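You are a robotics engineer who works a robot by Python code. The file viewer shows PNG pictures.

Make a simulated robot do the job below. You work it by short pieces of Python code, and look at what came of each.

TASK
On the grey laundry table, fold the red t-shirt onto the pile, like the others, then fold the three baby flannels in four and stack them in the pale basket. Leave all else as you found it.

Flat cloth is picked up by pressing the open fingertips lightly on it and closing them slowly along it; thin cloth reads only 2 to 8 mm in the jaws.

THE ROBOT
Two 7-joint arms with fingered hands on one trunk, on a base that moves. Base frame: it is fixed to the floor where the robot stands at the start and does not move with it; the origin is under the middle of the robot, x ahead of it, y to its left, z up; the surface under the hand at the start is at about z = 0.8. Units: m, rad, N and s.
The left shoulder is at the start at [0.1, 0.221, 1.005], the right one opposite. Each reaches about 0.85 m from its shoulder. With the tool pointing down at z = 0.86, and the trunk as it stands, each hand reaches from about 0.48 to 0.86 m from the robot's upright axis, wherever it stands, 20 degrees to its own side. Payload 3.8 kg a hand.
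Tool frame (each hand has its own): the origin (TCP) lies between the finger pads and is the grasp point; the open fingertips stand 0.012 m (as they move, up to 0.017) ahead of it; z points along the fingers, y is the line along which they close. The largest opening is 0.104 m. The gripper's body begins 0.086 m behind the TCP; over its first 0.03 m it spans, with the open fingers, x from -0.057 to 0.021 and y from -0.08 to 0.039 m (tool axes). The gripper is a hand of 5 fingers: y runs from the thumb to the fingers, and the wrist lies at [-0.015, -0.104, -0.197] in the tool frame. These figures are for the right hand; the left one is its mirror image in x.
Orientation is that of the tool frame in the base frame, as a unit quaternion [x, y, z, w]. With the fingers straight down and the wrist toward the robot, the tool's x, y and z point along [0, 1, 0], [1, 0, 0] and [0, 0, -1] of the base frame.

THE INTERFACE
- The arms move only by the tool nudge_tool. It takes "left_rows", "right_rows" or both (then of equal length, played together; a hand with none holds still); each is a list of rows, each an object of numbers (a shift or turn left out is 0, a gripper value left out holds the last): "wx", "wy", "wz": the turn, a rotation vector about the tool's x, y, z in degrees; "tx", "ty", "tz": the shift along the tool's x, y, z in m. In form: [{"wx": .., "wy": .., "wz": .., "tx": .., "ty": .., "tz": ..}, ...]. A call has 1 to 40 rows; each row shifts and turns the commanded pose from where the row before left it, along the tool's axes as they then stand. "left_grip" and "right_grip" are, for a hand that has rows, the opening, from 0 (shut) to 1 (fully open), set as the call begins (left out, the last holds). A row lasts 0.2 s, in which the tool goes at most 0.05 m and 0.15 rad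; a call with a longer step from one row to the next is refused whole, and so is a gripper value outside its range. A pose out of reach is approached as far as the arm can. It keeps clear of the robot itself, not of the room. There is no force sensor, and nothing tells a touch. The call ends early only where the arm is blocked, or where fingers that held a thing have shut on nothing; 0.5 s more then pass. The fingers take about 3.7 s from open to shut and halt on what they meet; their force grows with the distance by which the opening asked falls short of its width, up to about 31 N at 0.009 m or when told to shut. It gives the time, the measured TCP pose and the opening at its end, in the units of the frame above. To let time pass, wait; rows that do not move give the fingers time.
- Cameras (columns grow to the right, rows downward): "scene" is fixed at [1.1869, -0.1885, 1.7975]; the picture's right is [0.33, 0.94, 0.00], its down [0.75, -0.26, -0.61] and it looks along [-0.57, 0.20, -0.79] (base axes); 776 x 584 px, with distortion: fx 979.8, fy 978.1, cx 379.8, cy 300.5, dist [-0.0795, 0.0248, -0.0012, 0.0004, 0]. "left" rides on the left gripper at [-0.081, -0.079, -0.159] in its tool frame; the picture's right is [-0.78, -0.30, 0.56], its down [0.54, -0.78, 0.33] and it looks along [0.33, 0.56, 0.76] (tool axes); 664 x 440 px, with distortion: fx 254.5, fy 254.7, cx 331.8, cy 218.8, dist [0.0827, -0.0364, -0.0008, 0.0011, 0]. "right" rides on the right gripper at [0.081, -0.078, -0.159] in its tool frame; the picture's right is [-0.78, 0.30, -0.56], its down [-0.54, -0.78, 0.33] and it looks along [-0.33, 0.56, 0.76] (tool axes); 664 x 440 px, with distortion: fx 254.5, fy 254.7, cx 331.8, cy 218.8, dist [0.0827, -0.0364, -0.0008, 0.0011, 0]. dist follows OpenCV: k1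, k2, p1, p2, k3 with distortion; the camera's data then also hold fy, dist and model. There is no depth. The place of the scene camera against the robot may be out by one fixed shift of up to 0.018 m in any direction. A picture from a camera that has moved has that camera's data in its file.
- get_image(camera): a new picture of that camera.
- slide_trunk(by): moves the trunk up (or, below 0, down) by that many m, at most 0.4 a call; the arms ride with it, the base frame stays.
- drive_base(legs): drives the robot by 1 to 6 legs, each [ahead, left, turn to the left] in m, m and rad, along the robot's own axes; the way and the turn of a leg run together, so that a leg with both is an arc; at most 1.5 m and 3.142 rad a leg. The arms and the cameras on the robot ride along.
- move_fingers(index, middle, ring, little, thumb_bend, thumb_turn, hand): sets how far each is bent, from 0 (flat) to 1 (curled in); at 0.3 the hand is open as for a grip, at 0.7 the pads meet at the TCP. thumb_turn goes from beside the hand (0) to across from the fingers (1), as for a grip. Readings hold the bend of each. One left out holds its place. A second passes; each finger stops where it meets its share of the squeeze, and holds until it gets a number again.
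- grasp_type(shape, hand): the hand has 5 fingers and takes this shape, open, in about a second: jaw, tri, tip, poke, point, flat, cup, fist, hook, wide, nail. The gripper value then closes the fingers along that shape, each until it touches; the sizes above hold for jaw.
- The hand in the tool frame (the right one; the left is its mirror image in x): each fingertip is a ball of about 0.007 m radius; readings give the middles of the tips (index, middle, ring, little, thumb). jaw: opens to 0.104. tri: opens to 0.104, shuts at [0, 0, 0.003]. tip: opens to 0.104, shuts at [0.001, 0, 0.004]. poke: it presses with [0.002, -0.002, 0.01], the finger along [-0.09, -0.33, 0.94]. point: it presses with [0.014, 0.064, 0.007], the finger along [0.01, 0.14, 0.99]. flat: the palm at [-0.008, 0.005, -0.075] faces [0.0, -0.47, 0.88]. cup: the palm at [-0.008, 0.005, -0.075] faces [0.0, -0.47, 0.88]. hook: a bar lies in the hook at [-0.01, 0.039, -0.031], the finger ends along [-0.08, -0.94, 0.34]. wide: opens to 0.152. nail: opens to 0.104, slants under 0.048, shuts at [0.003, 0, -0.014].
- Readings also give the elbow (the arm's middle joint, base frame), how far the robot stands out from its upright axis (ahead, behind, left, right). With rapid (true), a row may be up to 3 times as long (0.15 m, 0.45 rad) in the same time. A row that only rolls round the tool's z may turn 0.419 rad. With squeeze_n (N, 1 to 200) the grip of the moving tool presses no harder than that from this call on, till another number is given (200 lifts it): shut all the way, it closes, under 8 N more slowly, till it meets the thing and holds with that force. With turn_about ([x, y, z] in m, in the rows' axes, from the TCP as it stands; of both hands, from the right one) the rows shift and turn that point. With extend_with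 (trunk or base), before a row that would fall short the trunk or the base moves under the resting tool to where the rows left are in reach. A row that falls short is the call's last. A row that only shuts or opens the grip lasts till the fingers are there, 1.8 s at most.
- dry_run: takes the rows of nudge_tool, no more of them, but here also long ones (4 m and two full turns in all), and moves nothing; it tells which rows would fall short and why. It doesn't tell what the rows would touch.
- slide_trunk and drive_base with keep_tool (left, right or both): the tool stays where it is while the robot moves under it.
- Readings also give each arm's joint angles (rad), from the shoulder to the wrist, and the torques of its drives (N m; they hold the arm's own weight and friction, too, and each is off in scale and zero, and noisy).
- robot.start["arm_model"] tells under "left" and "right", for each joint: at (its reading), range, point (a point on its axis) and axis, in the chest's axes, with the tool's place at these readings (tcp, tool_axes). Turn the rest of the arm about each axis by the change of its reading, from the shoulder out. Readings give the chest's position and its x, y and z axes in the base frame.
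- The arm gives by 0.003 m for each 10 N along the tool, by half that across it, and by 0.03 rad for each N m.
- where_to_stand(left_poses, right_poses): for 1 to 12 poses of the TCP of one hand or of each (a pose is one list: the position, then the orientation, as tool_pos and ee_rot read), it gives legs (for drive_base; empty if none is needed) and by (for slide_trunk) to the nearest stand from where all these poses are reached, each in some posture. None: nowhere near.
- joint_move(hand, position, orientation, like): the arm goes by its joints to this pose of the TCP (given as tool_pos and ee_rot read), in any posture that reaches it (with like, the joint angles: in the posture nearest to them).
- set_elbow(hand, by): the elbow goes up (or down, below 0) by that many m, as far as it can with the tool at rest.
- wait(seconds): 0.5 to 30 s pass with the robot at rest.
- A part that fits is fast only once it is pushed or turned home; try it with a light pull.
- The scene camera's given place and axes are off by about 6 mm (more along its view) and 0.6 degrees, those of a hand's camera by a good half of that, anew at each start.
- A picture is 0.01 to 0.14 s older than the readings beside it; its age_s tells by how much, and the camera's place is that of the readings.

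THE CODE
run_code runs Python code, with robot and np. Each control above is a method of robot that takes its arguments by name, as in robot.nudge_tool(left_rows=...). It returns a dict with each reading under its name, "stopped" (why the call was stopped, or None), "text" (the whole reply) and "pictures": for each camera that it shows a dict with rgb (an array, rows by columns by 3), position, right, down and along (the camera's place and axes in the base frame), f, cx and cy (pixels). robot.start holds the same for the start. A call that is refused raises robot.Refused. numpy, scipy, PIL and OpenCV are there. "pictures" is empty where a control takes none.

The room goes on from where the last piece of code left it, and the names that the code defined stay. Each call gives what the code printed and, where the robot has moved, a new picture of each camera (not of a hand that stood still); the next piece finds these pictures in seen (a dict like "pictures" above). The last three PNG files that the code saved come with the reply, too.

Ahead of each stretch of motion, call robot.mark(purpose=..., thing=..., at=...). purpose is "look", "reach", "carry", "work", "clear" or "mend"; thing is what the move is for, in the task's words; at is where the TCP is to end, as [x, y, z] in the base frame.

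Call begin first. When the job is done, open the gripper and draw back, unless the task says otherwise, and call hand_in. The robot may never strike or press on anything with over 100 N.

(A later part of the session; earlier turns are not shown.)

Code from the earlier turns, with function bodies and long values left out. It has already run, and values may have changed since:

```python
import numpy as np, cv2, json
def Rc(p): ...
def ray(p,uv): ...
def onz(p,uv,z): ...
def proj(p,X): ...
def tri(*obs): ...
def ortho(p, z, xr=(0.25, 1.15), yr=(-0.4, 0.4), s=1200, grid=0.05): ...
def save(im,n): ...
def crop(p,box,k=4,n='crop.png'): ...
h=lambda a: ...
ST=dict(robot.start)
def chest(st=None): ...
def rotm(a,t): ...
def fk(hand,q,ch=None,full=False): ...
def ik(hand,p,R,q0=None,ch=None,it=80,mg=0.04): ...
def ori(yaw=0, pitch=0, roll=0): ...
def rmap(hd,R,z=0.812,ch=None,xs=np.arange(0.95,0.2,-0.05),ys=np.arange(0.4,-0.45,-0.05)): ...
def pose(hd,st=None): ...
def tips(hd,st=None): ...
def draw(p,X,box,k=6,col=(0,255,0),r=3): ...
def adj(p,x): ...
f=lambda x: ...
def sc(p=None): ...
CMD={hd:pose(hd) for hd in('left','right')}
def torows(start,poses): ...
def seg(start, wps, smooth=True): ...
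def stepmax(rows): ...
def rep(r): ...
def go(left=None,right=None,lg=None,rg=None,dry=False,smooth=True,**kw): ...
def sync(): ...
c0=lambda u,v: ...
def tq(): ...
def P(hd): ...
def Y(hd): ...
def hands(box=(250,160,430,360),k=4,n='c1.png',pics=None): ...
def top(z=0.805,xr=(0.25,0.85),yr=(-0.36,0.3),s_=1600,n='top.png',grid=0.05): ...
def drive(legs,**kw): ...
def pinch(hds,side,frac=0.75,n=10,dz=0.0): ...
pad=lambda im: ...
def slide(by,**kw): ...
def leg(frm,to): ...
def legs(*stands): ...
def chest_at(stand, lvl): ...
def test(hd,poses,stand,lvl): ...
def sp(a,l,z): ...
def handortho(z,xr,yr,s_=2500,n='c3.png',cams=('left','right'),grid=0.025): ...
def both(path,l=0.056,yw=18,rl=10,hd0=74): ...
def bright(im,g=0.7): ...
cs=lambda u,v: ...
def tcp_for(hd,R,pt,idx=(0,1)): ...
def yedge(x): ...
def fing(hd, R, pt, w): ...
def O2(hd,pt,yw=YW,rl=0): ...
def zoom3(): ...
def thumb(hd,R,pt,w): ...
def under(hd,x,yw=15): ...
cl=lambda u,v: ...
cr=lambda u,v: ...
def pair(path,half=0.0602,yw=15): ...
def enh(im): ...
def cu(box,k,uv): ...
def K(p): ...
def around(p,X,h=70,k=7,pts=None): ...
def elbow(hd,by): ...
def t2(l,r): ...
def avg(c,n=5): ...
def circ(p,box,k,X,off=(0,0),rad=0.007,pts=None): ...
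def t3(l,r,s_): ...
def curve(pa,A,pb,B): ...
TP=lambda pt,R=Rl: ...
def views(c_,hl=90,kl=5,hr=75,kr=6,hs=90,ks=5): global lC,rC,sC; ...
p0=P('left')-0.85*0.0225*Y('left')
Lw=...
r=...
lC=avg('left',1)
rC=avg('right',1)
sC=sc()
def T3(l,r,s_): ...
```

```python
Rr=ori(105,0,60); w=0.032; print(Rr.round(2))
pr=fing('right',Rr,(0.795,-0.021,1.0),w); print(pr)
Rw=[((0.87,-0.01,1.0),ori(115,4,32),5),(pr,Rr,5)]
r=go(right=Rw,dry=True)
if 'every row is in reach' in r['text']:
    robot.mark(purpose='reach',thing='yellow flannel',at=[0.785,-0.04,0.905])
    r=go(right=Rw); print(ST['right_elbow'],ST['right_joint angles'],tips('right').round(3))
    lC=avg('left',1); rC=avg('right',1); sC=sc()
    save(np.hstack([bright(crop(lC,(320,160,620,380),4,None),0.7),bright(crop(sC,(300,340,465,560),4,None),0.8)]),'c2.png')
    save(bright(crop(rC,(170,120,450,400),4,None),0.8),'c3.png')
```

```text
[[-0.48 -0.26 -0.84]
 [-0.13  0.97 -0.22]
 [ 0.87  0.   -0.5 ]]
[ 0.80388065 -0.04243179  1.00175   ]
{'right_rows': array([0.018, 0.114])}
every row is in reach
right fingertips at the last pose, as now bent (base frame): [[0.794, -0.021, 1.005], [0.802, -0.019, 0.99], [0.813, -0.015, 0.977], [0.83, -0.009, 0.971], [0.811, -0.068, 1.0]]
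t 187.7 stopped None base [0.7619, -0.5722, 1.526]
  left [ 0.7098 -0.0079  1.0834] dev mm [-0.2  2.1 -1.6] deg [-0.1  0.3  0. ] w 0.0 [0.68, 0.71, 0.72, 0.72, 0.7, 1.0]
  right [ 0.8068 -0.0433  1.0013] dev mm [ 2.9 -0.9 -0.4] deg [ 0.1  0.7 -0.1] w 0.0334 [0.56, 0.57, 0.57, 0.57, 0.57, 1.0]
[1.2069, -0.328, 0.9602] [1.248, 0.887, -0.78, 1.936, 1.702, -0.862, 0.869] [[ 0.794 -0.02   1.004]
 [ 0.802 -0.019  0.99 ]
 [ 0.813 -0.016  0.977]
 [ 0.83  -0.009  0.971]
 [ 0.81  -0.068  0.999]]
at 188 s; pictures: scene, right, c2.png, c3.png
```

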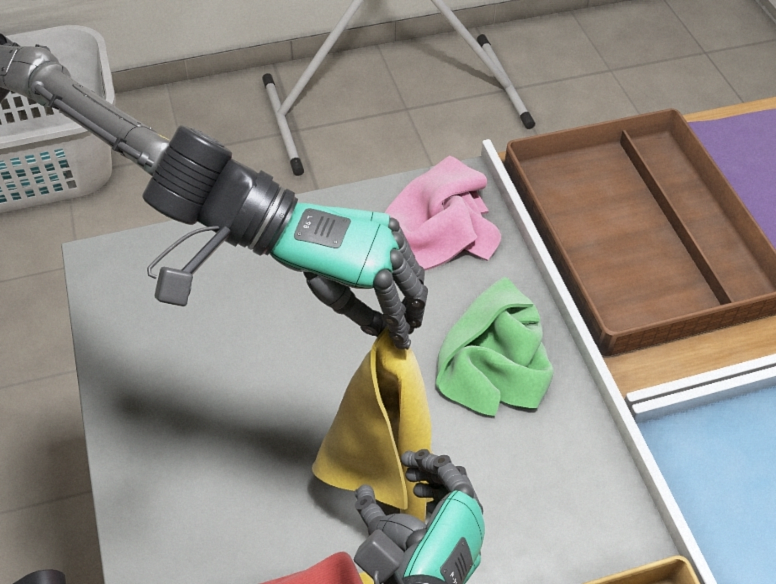

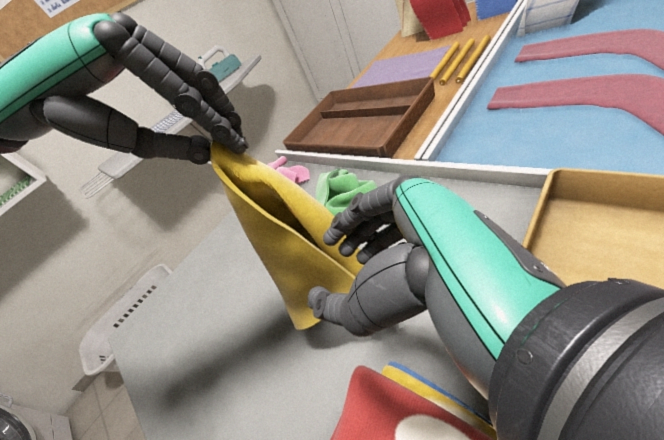

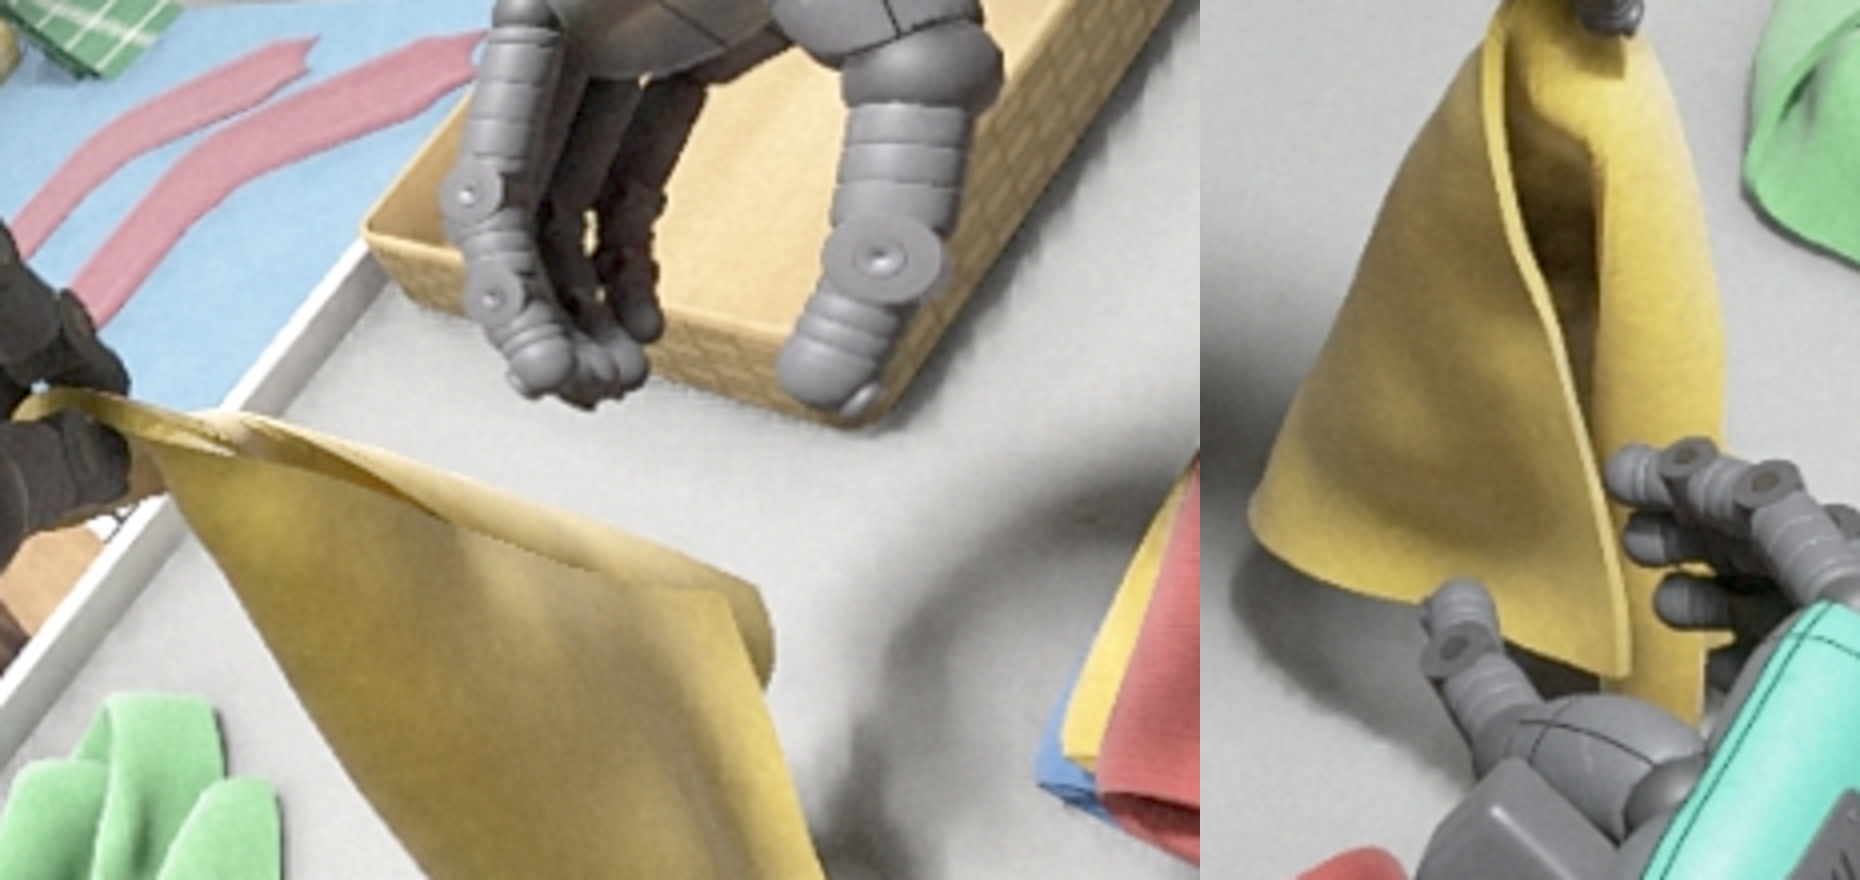

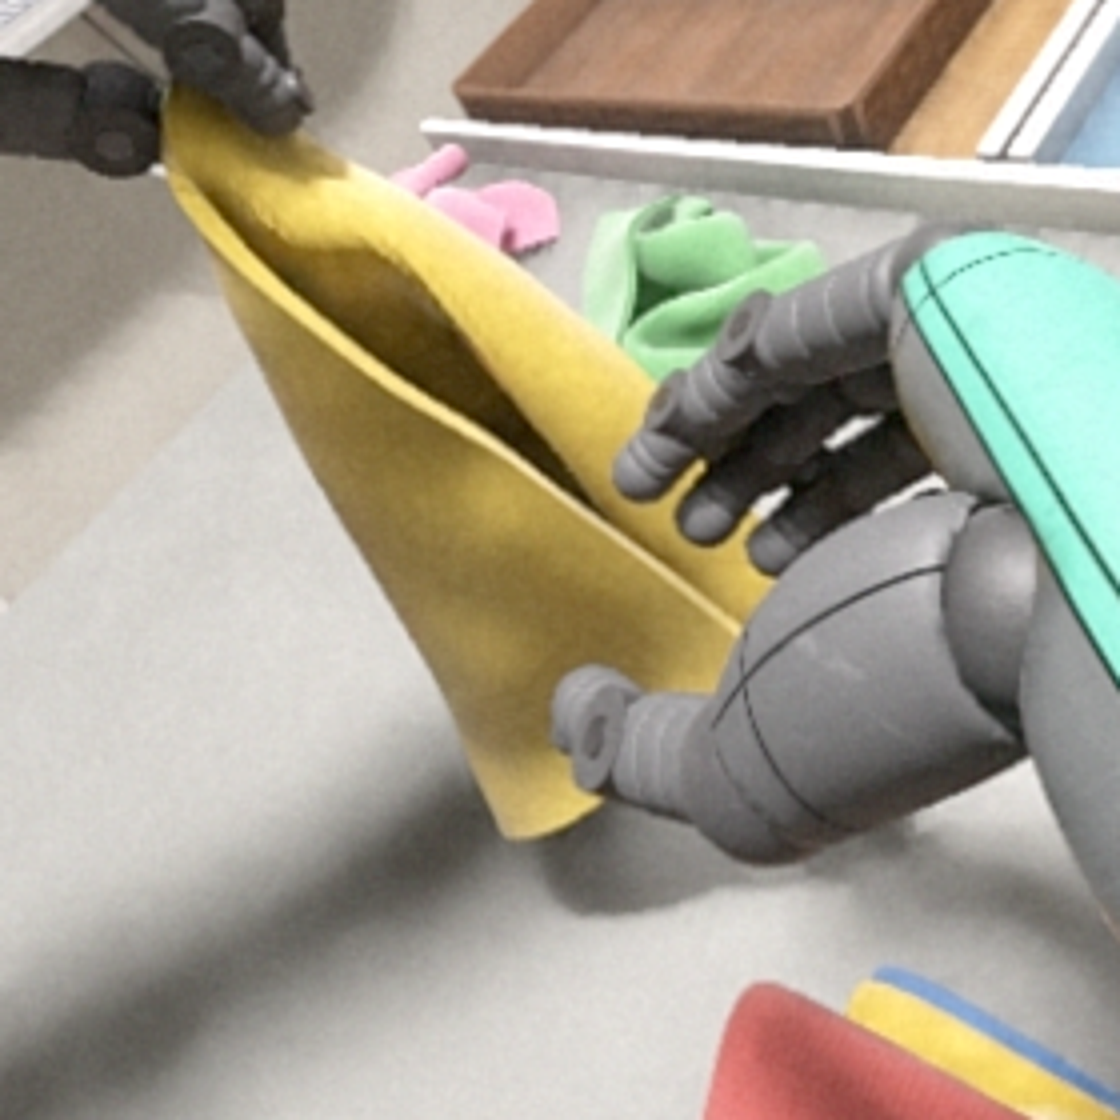

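```python
fl=lambda h:cu((320,160),4,h); fr=lambda h:cu((170,120),4,h); fs=lambda h:cu((300,340),4,(h[0]-1200,h[1]))
idx=tips('right')[0]
dl=np.array(fl((540,362)))-proj(lC,[idx])[0]; dr=np.array(fr((640,468)))-proj(rC,[idx])[0]; ds=np.array(fs((1632,472)))-proj(sC,[idx])[0]
print(idx,dl,dr,ds)
th=tips('right')[4]; print(np.array(fl((815,372)))-proj(lC,[th])[0],np.array(fr((588,705)))-proj(rC,[th])[0],np.array(fs((1463,605)))-proj(sC,[th])[0])
hL=[np.array(fl(h))-dl for h in[(238,452),(340,482),(440,521),(530,553),(610,578),(670,590),(728,594)]]
hR=np.array([np.array(fr(h))-dr for h in[(170,170),(215,235),(290,310),(390,385),(480,440),(590,515),(670,575),(740,632),(800,680)]])
hS=np.array([np.array(fs(h))-ds for h in[(1497,30),(1492,130),(1515,240),(1550,320),(1575,420),(1600,520),(1622,610),(1624,672)]])
print('L+R'); curve(lC,hL,rC,hR); print('L+S'); curve(lC,hL,sC,hS)
print('pleat ridge'); curve(lC,[np.array(fl(h))-dl for h in[(340,450),(440,482),(540,515),(640,548),(745,582)]],sC,np.array([np.array(fs(h))-ds for h in[(1620,60),(1645,170),(1660,280),(1668,400),(1672,560),(1675,720),(1678,800)]]))
```

```text
[ 0.7941895  -0.02007333  1.00435734] [-0.9801338   3.25402528] [-0.90611881  1.99133878] [-4.99801744  1.50517373]
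[-5.70615525  3.13166808] [ 0.93301775 -0.92734279] [-2.84642671  1.45980778]
L+R
(array([ 0.7275, -0.0303,  1.0651]), [0.0001, 0.0001]) 16
(array([ 0.7378, -0.0306,  1.0413]), [0.0002, 0.0002]) 31
(array([ 0.7497, -0.0253,  1.0076]), [0.0001, 0.0001]) 49
(array([ 0.7627, -0.0204,  0.9726]), [0.0001, 0.0001]) 63
(array([ 0.7761, -0.0175,  0.9395]), [0.0, 0.0]) 79
(array([ 0.7876, -0.0166,  0.9157]), [0.0, 0.0]) 92
(array([ 0.796 , -0.0199,  0.9061]), [0.0029, 0.0029]) 99
L+S
(array([ 0.7275, -0.0306,  1.0653]), [0.0, 0.0]) 11
(array([ 0.7375, -0.031 ,  1.0421]), [0.0001, 0.0001]) 23
(array([ 0.7497, -0.0253,  1.0076]), [0.0, 0.0]) 41
(array([ 0.7623, -0.0218,  0.9742]), [0.0002, 0.0002]) 57
(array([ 0.7753, -0.0191,  0.9418]), [0.0002, 0.0002]) 72
(array([ 0.787 , -0.0175,  0.9175]), [0.0001, 0.0001]) 85
(array([ 0.7971, -0.0206,  0.903 ]), [0.0008, 0.0008]) 99
pleat ridge
(array([0.7526, 0.0013, 1.015 ]), [0.0002, 0.0002]) 32
(array([ 7.659e-01, -2.000e-04,  9.844e-01]), [0.0002, 0.0002]) 48
(array([ 0.7793, -0.0032,  0.9531]), [0.0001, 0.0001]) 60
(array([ 0.7937, -0.0067,  0.9194]), [0.0003, 0.0003]) 72
(array([ 0.8113, -0.0106,  0.8789]), [0.0, 0.0]) 89
at 188 s; pictures: none, as the robot has not moved
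```

```python
off=pose('right')[0]-P('right')   # told minus commanded
IX=lambda pt,R=Rr:tcp_for('right',R,pt,(0,))-off
Rr2=ori(108,0,60)
Rw=[(IX((0.762,-0.018,1.046)),Rr,3),(IX((0.729,-0.021,1.031)),Rr,3),(IX((0.738,-0.025,0.998)),Rr,2),(IX((0.757,-0.026,0.947),Rr2),Rr2,3),(IX((0.773,-0.028,0.913),Rr2),Rr2,3)]
r=go(right=Rw,dry=True)
def views2():
    global lC,rC,sC
    lC=avg('left',1); rC=avg('right',1); sC=sc()
    save(np.hstack([bright(crop(lC,(320,160,620,380),4,None),0.7),bright(crop(sC,(300,340,465,560),4,None),0.8)]),'c2.png')
    save(bright(crop(rC,(170,120,450,400),4,None),0.8),'c3.png')
if 'every row is in reach' in r['text']:
    r=go(right=Rw); print(ST['right_elbow'],tips('right').round(3)); views2()
```

```text
{'right_rows': array([0.024, 0.017])}
every row is in reach
right fingertips at the last pose, as now bent (base frame): [[0.772, -0.028, 0.914], [0.78, -0.026, 0.899], [0.791, -0.022, 0.886], [0.807, -0.014, 0.88], [0.791, -0.074, 0.909]]
t 191.0 stopped None base [0.7619, -0.5722, 1.526]
  left [ 0.7098 -0.0079  1.0835] dev mm [-0.2  2.1 -1.5] deg [-0.1  0.3  0. ] w 0.0 [0.68, 0.71, 0.72, 0.72, 0.7, 1.0]
  right [ 0.7857 -0.0495  0.9105] dev mm [ 1.7  0.1 -0.1] deg [ 0.4  1.  -0.1] w 0.0334 [0.56, 0.57, 0.57, 0.57, 0.57, 1.0]
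[1.1969, -0.3399, 0.9241] [[ 0.772 -0.027  0.914]
 [ 0.78  -0.025  0.9  ]
 [ 0.79  -0.021  0.887]
 [ 0.807 -0.014  0.88 ]
 [ 0.79  -0.074  0.908]]
at 192 s; pictures: scene, right, c2.png, c3.png
```

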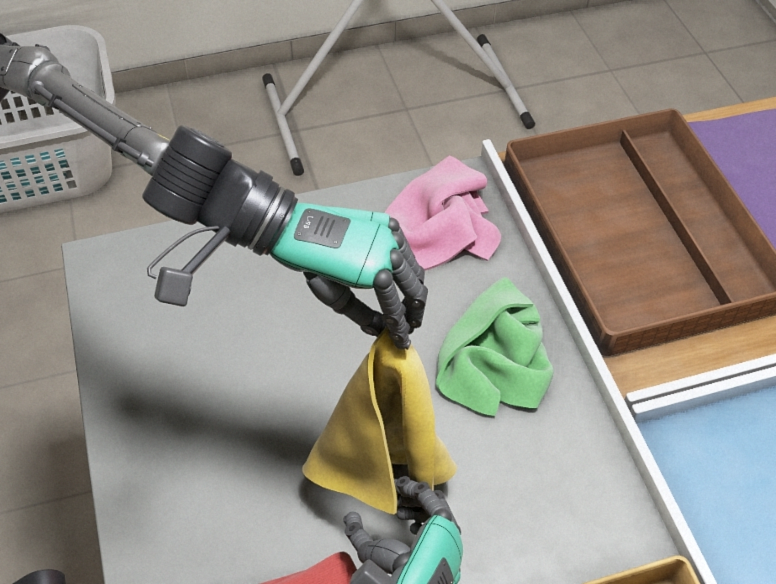

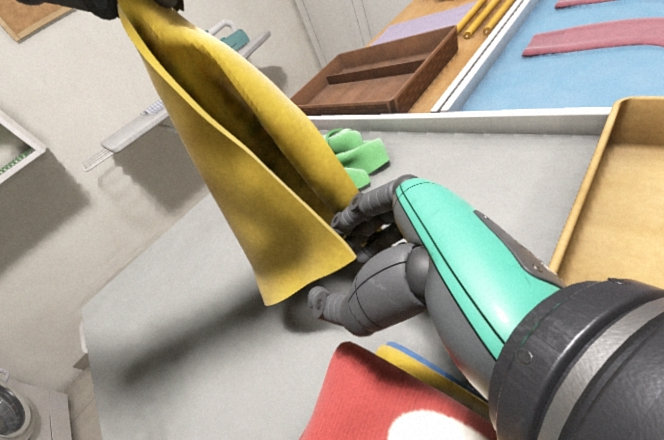

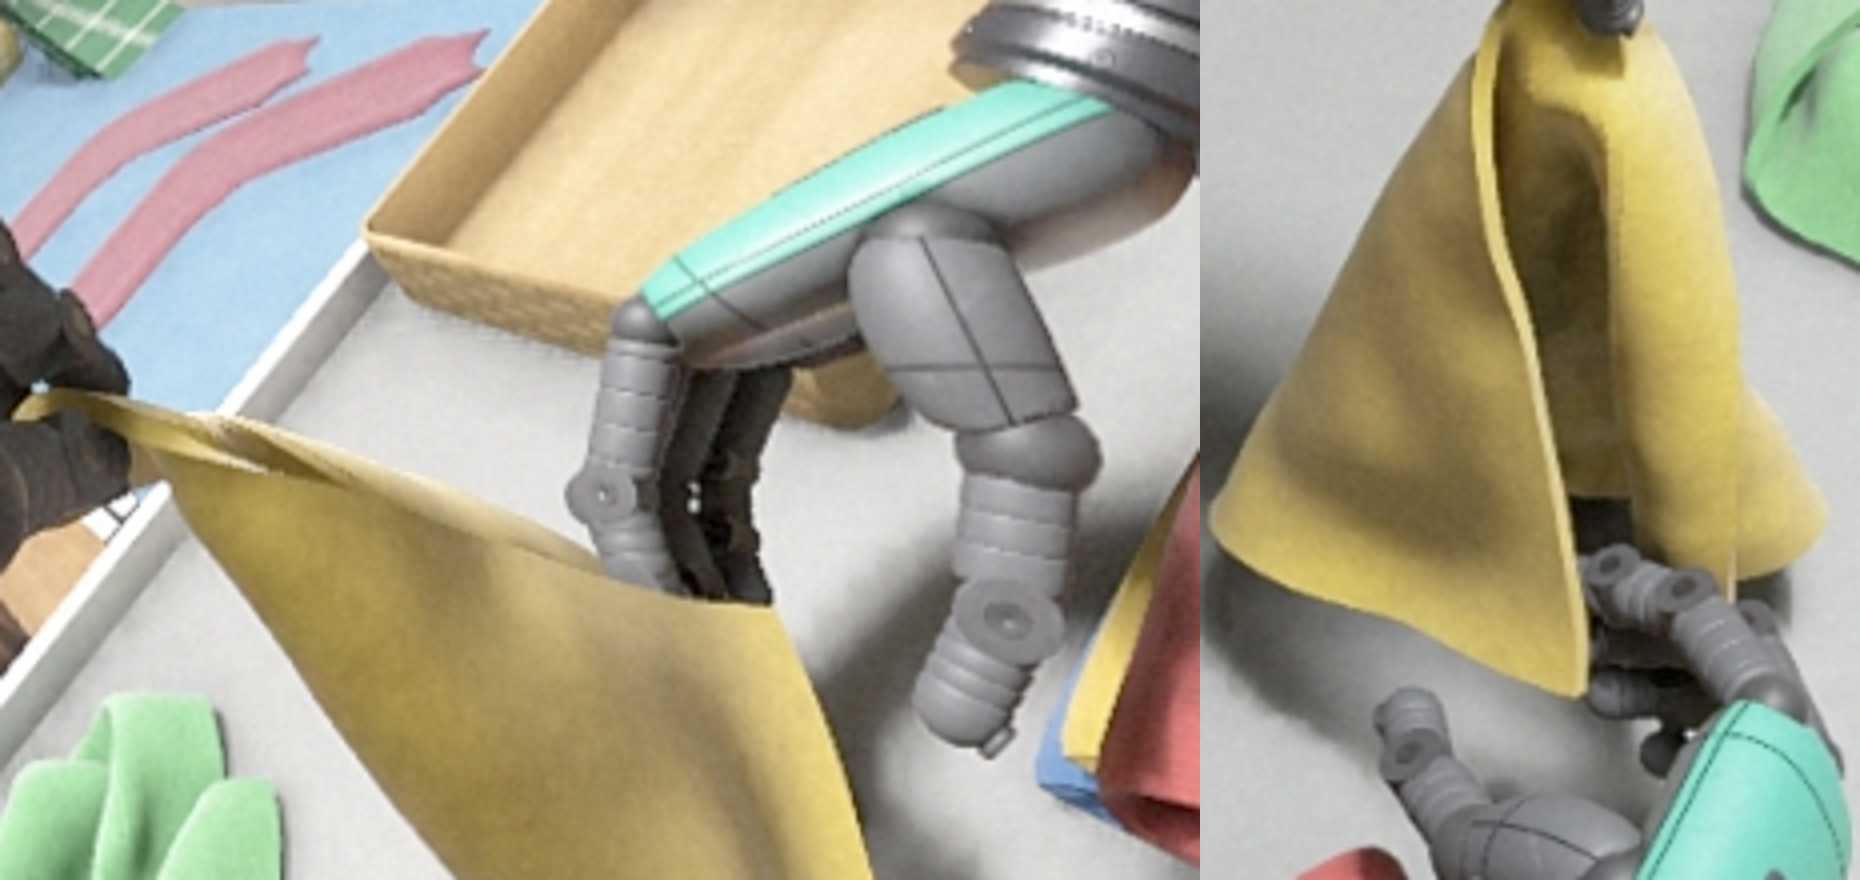

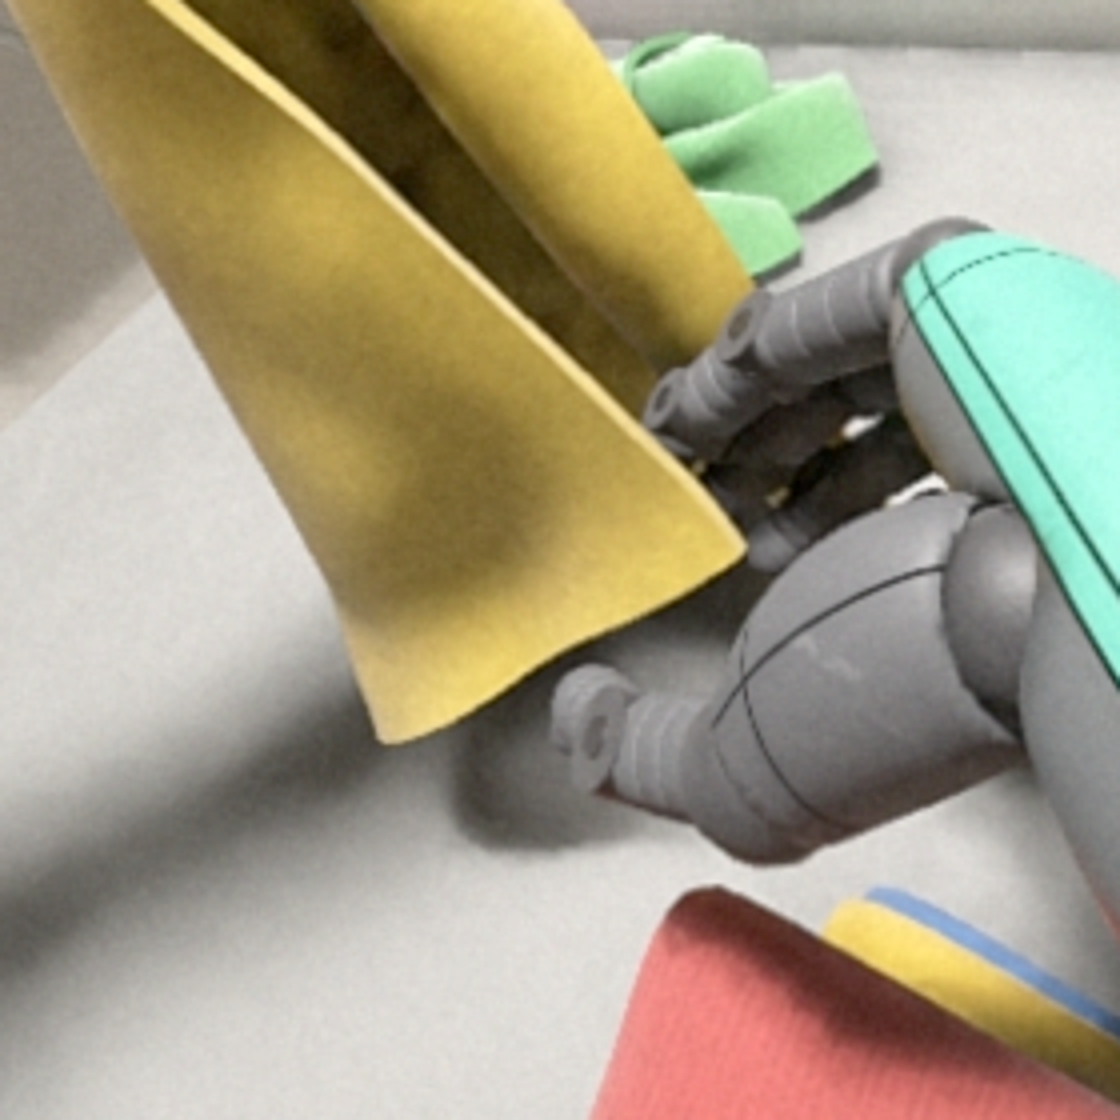

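```python
pI=tri((lC,np.array(fl((775,605)))-dl),(rC,np.array(fr((748,548)))-dr),(sC,np.array(fs((1582,696)))-ds)); print(pI)
p,R=pose('right'); print('corner in tool',(R.T@(pI[0]-p)).round(4), ST['right_fingertips'])
hL=[np.array(fl(h))-dl for h in[(600,572),(660,592),(715,602)]]
hR=np.array([np.array(fr(h))-dr for h in[(420,210),(560,352),(640,425),(700,485),(748,548)]])
curve(lC,hL,rC,hR)
hL=[np.array(fl(h))-dl for h in[(800,665),(830,740)]]
hR=np.array([np.array(fr(h))-dr for h in[(748,548),(680,597),(580,642),(500,690)]])
curve(lC,hL,rC,hR)
```

```text
(array([ 0.7994, -0.0317,  0.904 ]), [0.0004, 0.0011, 0.0011])
corner in tool [-0.0148  0.0127 -0.0129] [[0.0056, 0.0257, 0.004], [-0.0107, 0.0247, 0.0036], [-0.0274, 0.0251, 0.0005], [-0.0415, 0.0269, -0.012], [-0.0001, -0.0249, 0.0035]]
(array([ 0.7698, -0.0275,  0.9592]), [0.0001, 0.0001]) 18
(array([ 0.779 , -0.0269,  0.9366]), [0.0001, 0.0001]) 42
(array([ 0.7891, -0.0272,  0.9168]), [0.0001, 0.0001]) 73
(array([ 0.7891, -0.0402,  0.8986]), [0.0, 0.0]) 26
(array([ 0.7769, -0.0501,  0.8938]), [0.0001, 0.0001]) 49
at 192 s; pictures: none, as the robot has not moved
```

```python
Rr=CMD['right'][1]
p0=P('right')+Rr@np.array([0.002,0.008,0.003])
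HD=87.4
def two(c,half,pt,n,yw=8,rl=8,hd_=None):
    hd_=HD if hd_ is None else hd_
    u=np.array([np.sin(np.radians(hd_)),-np.cos(np.radians(hd_)),0]); c=np.array(c,float)
    return (c-half*u,ori(hd_-yw,pt,-rl),n),(c+half*u,ori(hd_+yw,pt,rl),n)
Lf,Rf=two((0.72,-0.075,1.05),0.087,15,5)
Lw=[(P('left'),None,8),((0.675,-0.04,1.075),ori(66,22,-4),5),Lf]
Rw=[(p0,None,6),(p0,None,2),((0.80,-0.066,0.965),ori(102,7,35),5),Rf]
r=go(left=Lw,right=Rw,dry=True)
ps={'left':seg(CMD['left'],Lw,True),'right':seg(CMD['right'],Rw,True)}
print([round(float(np.linalg.norm(a[0]-b[0])),3) for a,b in zip(ps['left'],ps['right'])])
```

```text
{'left_rows': array([0.013, 0.051]), 'right_rows': array([0.02 , 0.105])}
every row is in reach
left fingertips at the last pose, as now bent (base frame): [[0.641, -0.065, 1.047], [0.623, -0.063, 1.044], [0.607, -0.063, 1.045], [0.589, -0.061, 1.055], [0.632, -0.077, 1.043]]
right fingertips at the last pose, as now bent (base frame): [[0.801, -0.056, 1.053], [0.818, -0.055, 1.05], [0.835, -0.052, 1.052], [0.851, -0.052, 1.062], [0.812, -0.103, 1.04]]
[0.193, 0.192, 0.191, 0.19, 0.19, 0.19, 0.19, 0.19, 0.188, 0.183, 0.177, 0.172, 0.169, 0.165, 0.163, 0.164, 0.167, 0.174]
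at 192 s; pictures: scene
```

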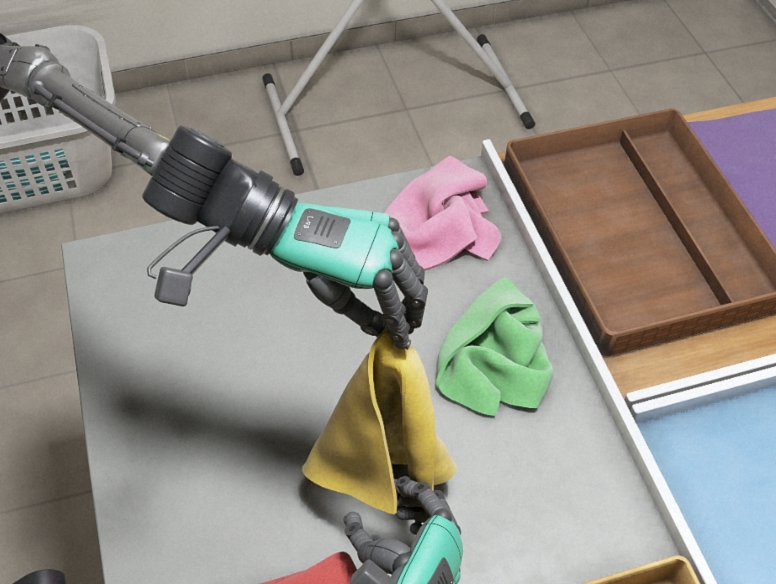

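```python
Lf,Rf=two((0.675,-0.06,1.05),0.093,15,5)
Lw=[(P('left'),None,8),((0.65,-0.03,1.075),ori(66,22,-4),5),Lf]
Rw=[(p0,None,6),(p0,None,2),((0.787,-0.05,0.97),ori(102,7,35),5),Rf]
r=go(left=Lw,right=Rw,dry=True)
ps={'left':seg(CMD['left'],Lw,True),'right':seg(CMD['right'],Rw,True)}
print([round(float(np.linalg.norm(a[0]-b[0])),3) for a,b in zip(ps['left'],ps['right'])])
if 'every row is in reach' in r['text']:
    robot.mark(purpose='work',thing='yellow flannel',at=[float(v) for v in Rf[0]])
    r=go(left=Lw,right=Rw,rg=0); print(ST['left_elbow'],ST['right_elbow'])
    sC=sc(); save(bright(crop(sC,(200,240,520,560),3,None),0.8),'c3.png')
```

```text
{'left_rows': array([0.017, 0.051]), 'right_rows': array([0.019, 0.105])}
every row is in reach
left fingertips at the last pose, as now bent (base frame): [[0.59, -0.05, 1.047], [0.572, -0.047, 1.044], [0.556, -0.048, 1.045], [0.538, -0.045, 1.056], [0.581, -0.062, 1.043]]
right fingertips at the last pose, as now bent (base frame): [[0.762, -0.041, 1.054], [0.779, -0.04, 1.051], [0.796, -0.038, 1.053], [0.812, -0.037, 1.063], [0.773, -0.088, 1.041]]
[0.193, 0.192, 0.191, 0.19, 0.19, 0.19, 0.19, 0.19, 0.188, 0.182, 0.177, 0.174, 0.174, 0.174, 0.174, 0.176, 0.18, 0.186]
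t 196.1 stopped None base [0.7619, -0.5722, 1.526]
  left [ 0.582  -0.054   1.0492] dev mm [-0.1  1.8 -0.8] deg [-0.1  0.  -0.3] w 0.0 [0.68, 0.71, 0.72, 0.72, 0.7, 1.0]
  right [ 0.7708 -0.0648  1.0499] dev mm [ 2.9 -0.6 -0.1] deg [ 0.2  0.7 -0.2] w 0.0 [0.68, 0.71, 0.72, 0.72, 0.7, 1.0]
[0.2701, -0.3969, 1.1141] [1.1261, -0.241, 1.0708]
at 196 s; pictures: scene, right, left, c3.png
```

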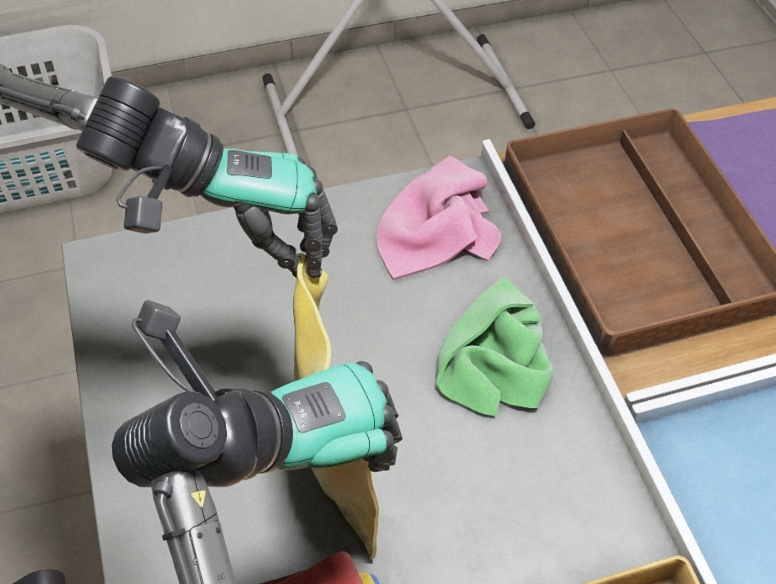

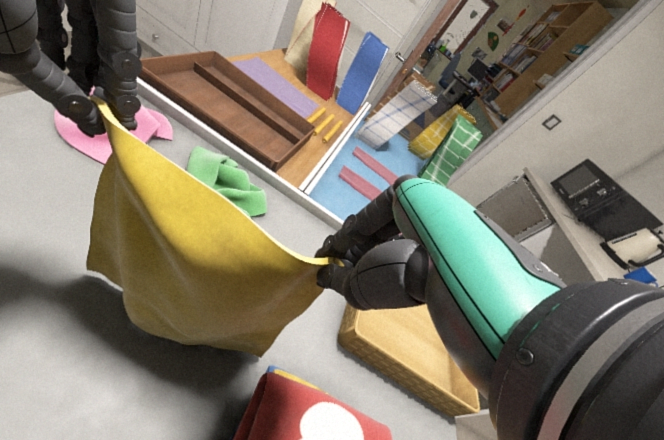

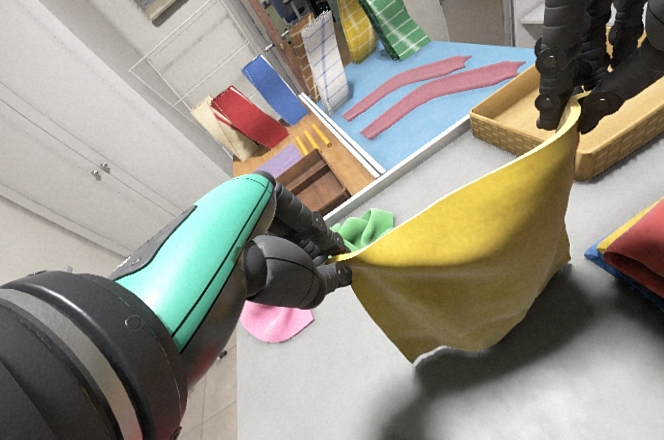

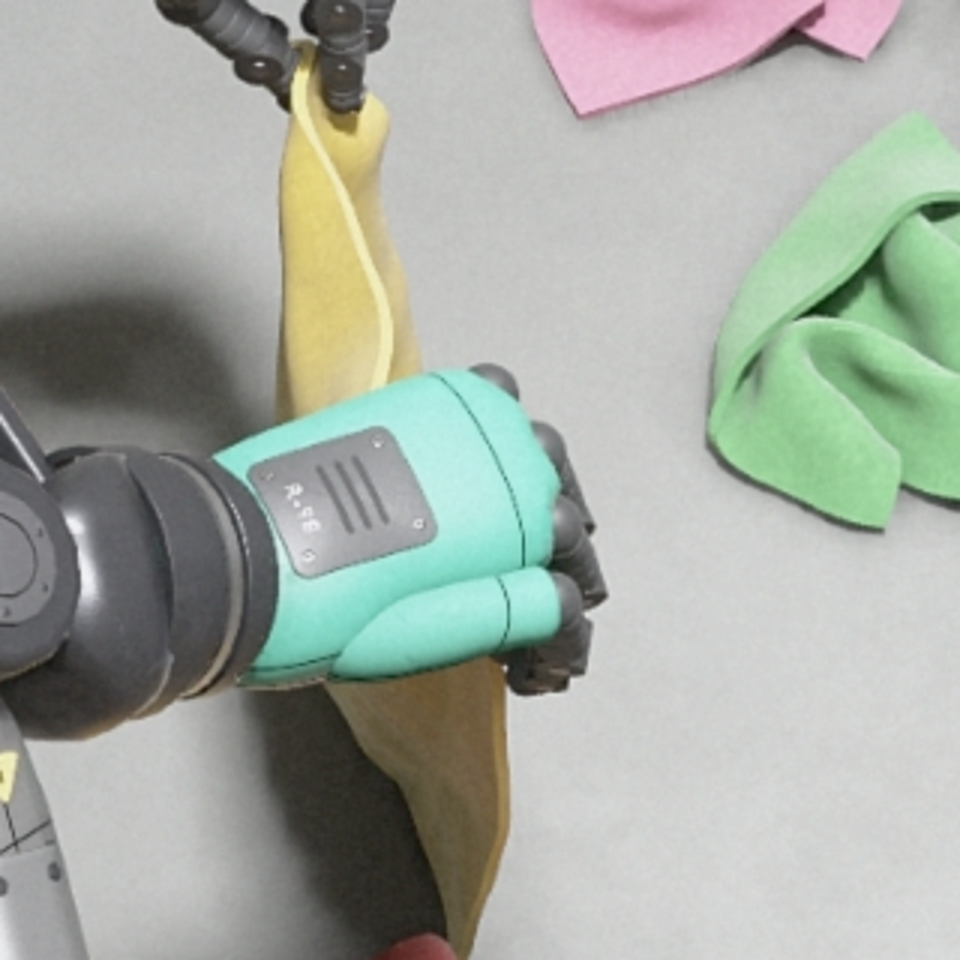

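```python
lC=avg('left',1); rC=avg('right',1); sC=sc()
save(np.hstack([bright(crop(lC,(320,80,600,380),3,None),0.6),bright(crop(rC,(70,80,350,380),3,None),0.6)]),'c2.png')
print('BL',tri((lC,(412,363)),(rC,(88,268))),'BR',tri((lC,(570,261)),(rC,(260,357)),(sC,(373,560))))
```

```text
BL (array([ 0.5596, -0.0551,  0.8094]), [0.0008, 0.0008]) BR (array([ 0.7979, -0.0554,  0.7979]), [0.0033, 0.0025, 0.0053])
at 200 s; pictures: c2.png
```

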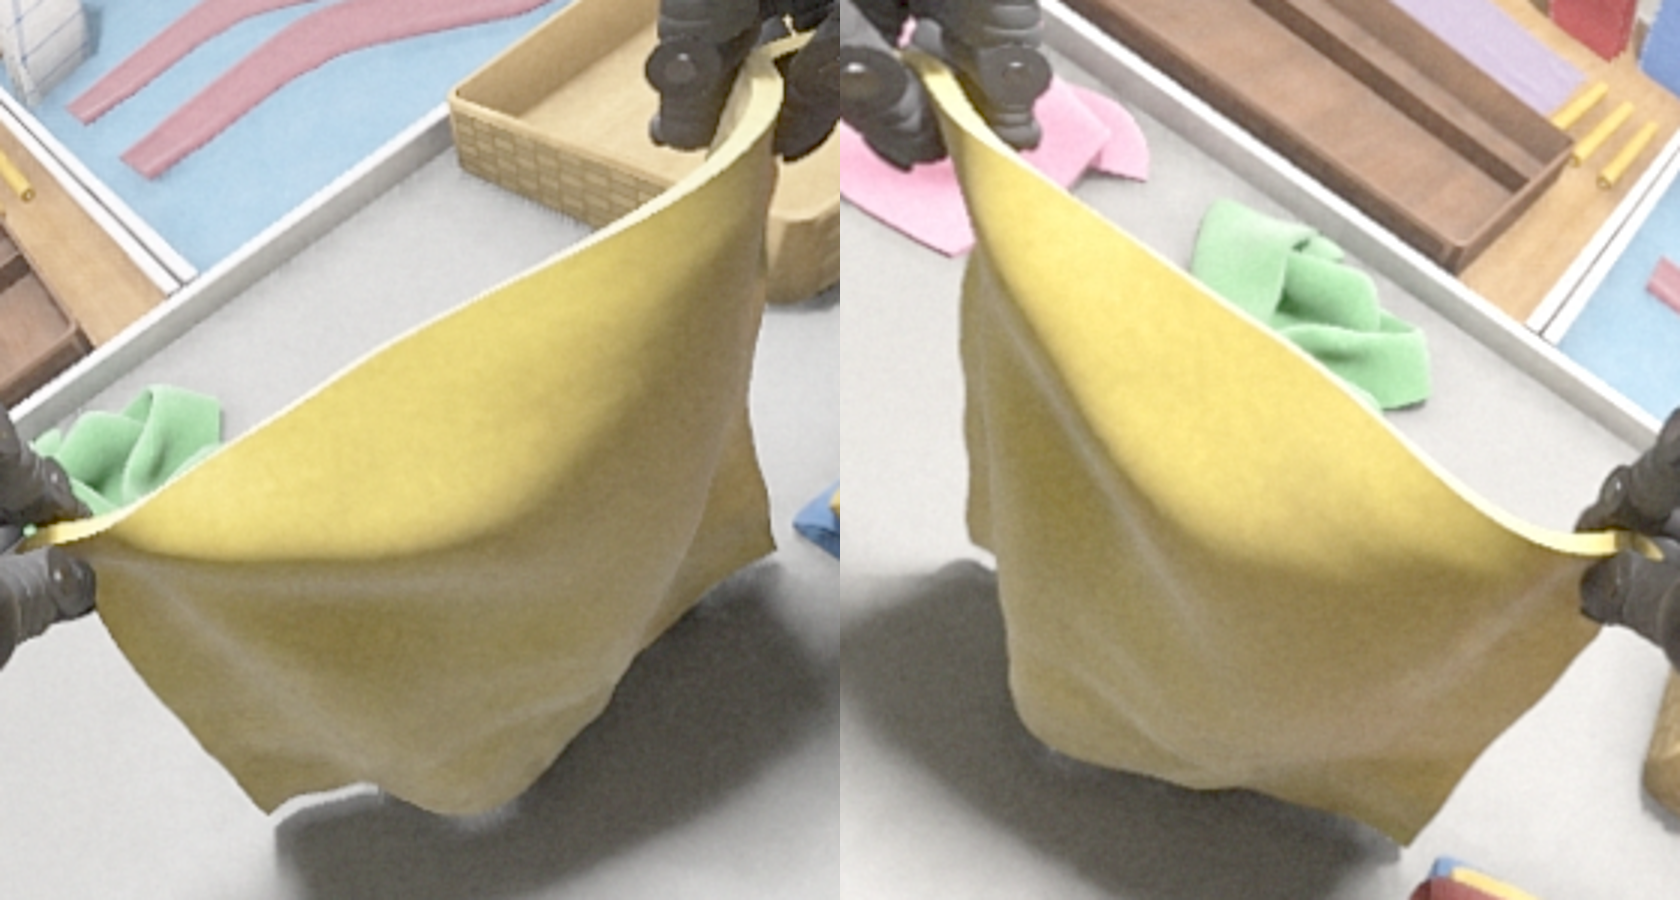

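```python
Lf,Rf=two((0.585,-0.11,1.065),0.103,15,7,yw=5,rl=4)
r=go(left=[Lf],right=[Rf],dry=True)
def hands2(g=0.6):
    global lC,rC,sC
    lC=avg('left',1); rC=avg('right',1); sC=sc()
    save(np.hstack([bright(crop(lC,(300,60,640,400),3,None),g),bright(crop(rC,(24,60,364,400),3,None),g)]),'c2.png')
if 'every row is in reach' in r['text']:
    robot.mark(purpose='carry',thing='yellow flannel',at=[float(v) for v in Rf[0]])
    r=go(left=[Lf],right=[Rf]); print(ST['left_elbow'],ST['right_elbow']); tq(); hands2()
```

```text
{'left_rows': array([0.016, 0.014]), 'right_rows': array([0.014, 0.014])}
every row is in reach
left fingertips at the last pose, as now bent (base frame): [[0.49, -0.098, 1.061], [0.471, -0.097, 1.06], [0.455, -0.099, 1.062], [0.438, -0.098, 1.074], [0.481, -0.111, 1.058]]
right fingertips at the last pose, as now bent (base frame): [[0.684, -0.11, 1.063], [0.701, -0.113, 1.061], [0.718, -0.114, 1.063], [0.734, -0.114, 1.075], [0.692, -0.121, 1.06]]
t 201.9 stopped None base [0.7619, -0.5722, 1.526]
  left [ 0.4812 -0.1034  1.064 ] dev mm [-0.9  1.9 -1. ] deg [-0.2  0.2 -0.2] w 0.0 [0.68, 0.71, 0.72, 0.72, 0.7, 1.0]
  right [ 0.6901 -0.116   1.0659] dev mm [ 2.2 -1.3  0.9] deg [ 0.5  0.6 -0.2] w 0.0 [0.68, 0.71, 0.72, 0.72, 0.7, 1.0]
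[0.2521, -0.4611, 1.0509] [1.042, -0.2241, 1.1419]
    left [6.12, -6.78, 5.65, -2.54, -0.83, 0.58, -0.01] tipz [1.0543 1.0519 1.0542 1.066  1.0504]
    right [13.15, 2.02, 6.84, -2.52, -0.85, -0.48, -0.1] tipz [1.0569 1.053  1.0555 1.068  1.053 ]
at 203 s; pictures: scene, right, left
```

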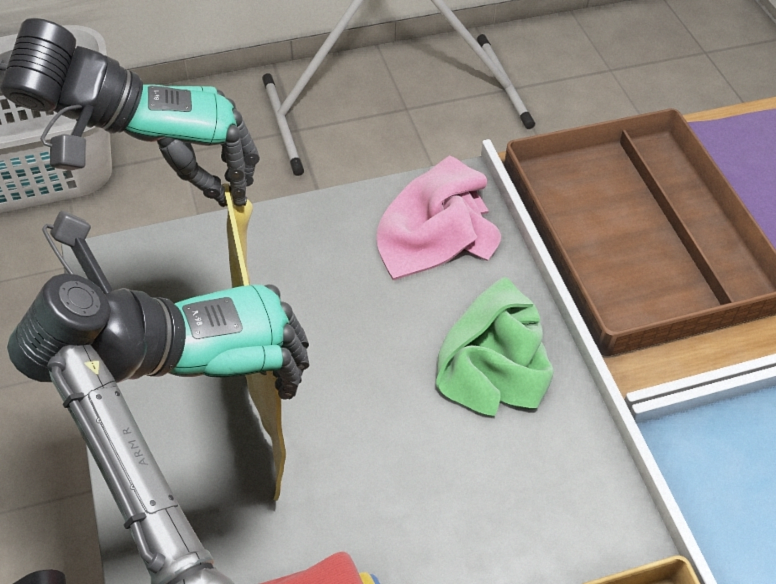

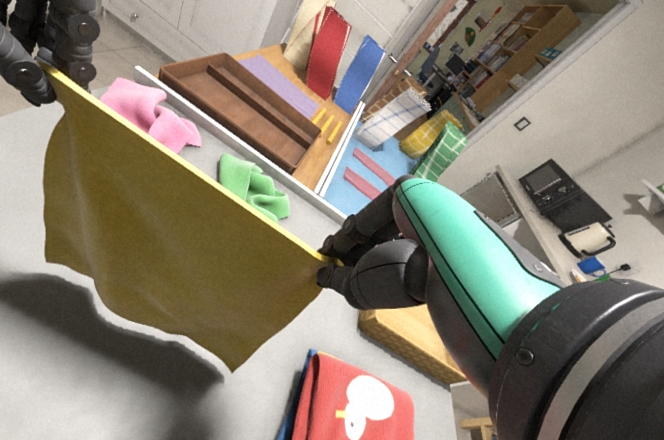

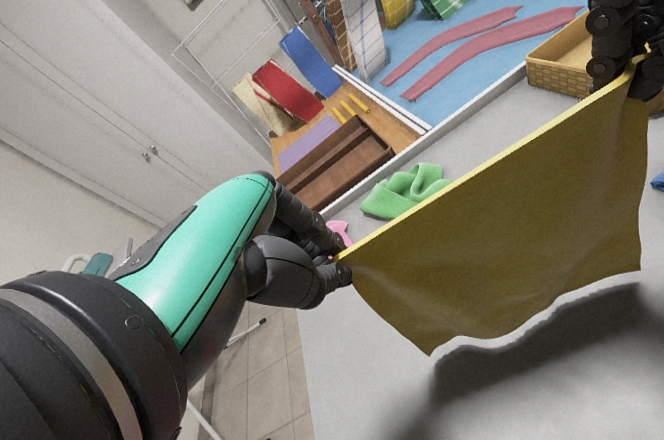

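```python
print('BL',tri((lC,(430,356)),(rC,(47,261))),'BR',tri((lC,(641,270)),(rC,(233,372)),(sC,(276,501))))
def path2(pts,half=0.102,yw=5,rl=4,hd_=None):
    Lw=[];Rw=[]
    for c,pt,n in pts:
        a,b=two(c,half,pt,n,yw,rl,hd_); Lw.append(a); Rw.append(b)
    return dict(left=Lw,right=Rw)
X=lambda y:0.585+0.045*(y+0.11)
pp=path2([((X(-0.095),-0.095,1.04),13,2),((X(-0.055),-0.055,1.012),10,3),((X(-0.01),-0.01,0.975),8,3),((X(0.03),0.03,0.94),8,3)])
r=go(**pp,dry=True)
if 'every row is in reach' in r['text']:
    robot.mark(purpose='work',thing='yellow flannel',at=[float(v) for v in pp['right'][-1][0]])
    r=go(**pp); print(ST['left_elbow'],ST['right_elbow']); hands2()
    handortho(0.806,(0.42,0.76),(-0.16,0.12),2000,'c3.png',('left','scene','right'))
```

```text
BL (array([ 0.4682, -0.1061,  0.8244]), [0.0014, 0.0014]) BR (array([ 0.7083, -0.136 ,  0.8195]), [0.0034, 0.0033, 0.0056])
{'left_rows': array([0.02 , 0.017]), 'right_rows': array([0.02 , 0.017])}
every row is in reach
left fingertips at the last pose, as now bent (base frame): [[0.497, 0.041, 0.936], [0.478, 0.042, 0.934], [0.462, 0.04, 0.937], [0.446, 0.043, 0.949], [0.488, 0.028, 0.934]]
right fingertips at the last pose, as now bent (base frame): [[0.688, 0.03, 0.938], [0.705, 0.027, 0.936], [0.722, 0.027, 0.938], [0.738, 0.027, 0.95], [0.696, 0.019, 0.936]]
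t 208.1 stopped None base [0.7619, -0.5722, 1.526]
  left [0.4893 0.0372 0.9388] dev mm [-0.1  2.6 -1.2] deg [-0.1  0.3 -0.2] w 0.0 [0.68, 0.71, 0.72, 0.72, 0.7, 1.0]
  right [0.6948 0.0254 0.9411] dev mm [1.6 0.  1.1] deg [ 0.4  0.8 -0.2] w 0.0 [0.68, 0.71, 0.72, 0.72, 0.7, 1.0]
[0.2761, -0.371, 1.0941] [1.04, -0.211, 1.0739]
at 208 s; pictures: scene, right, left, c3.png
```

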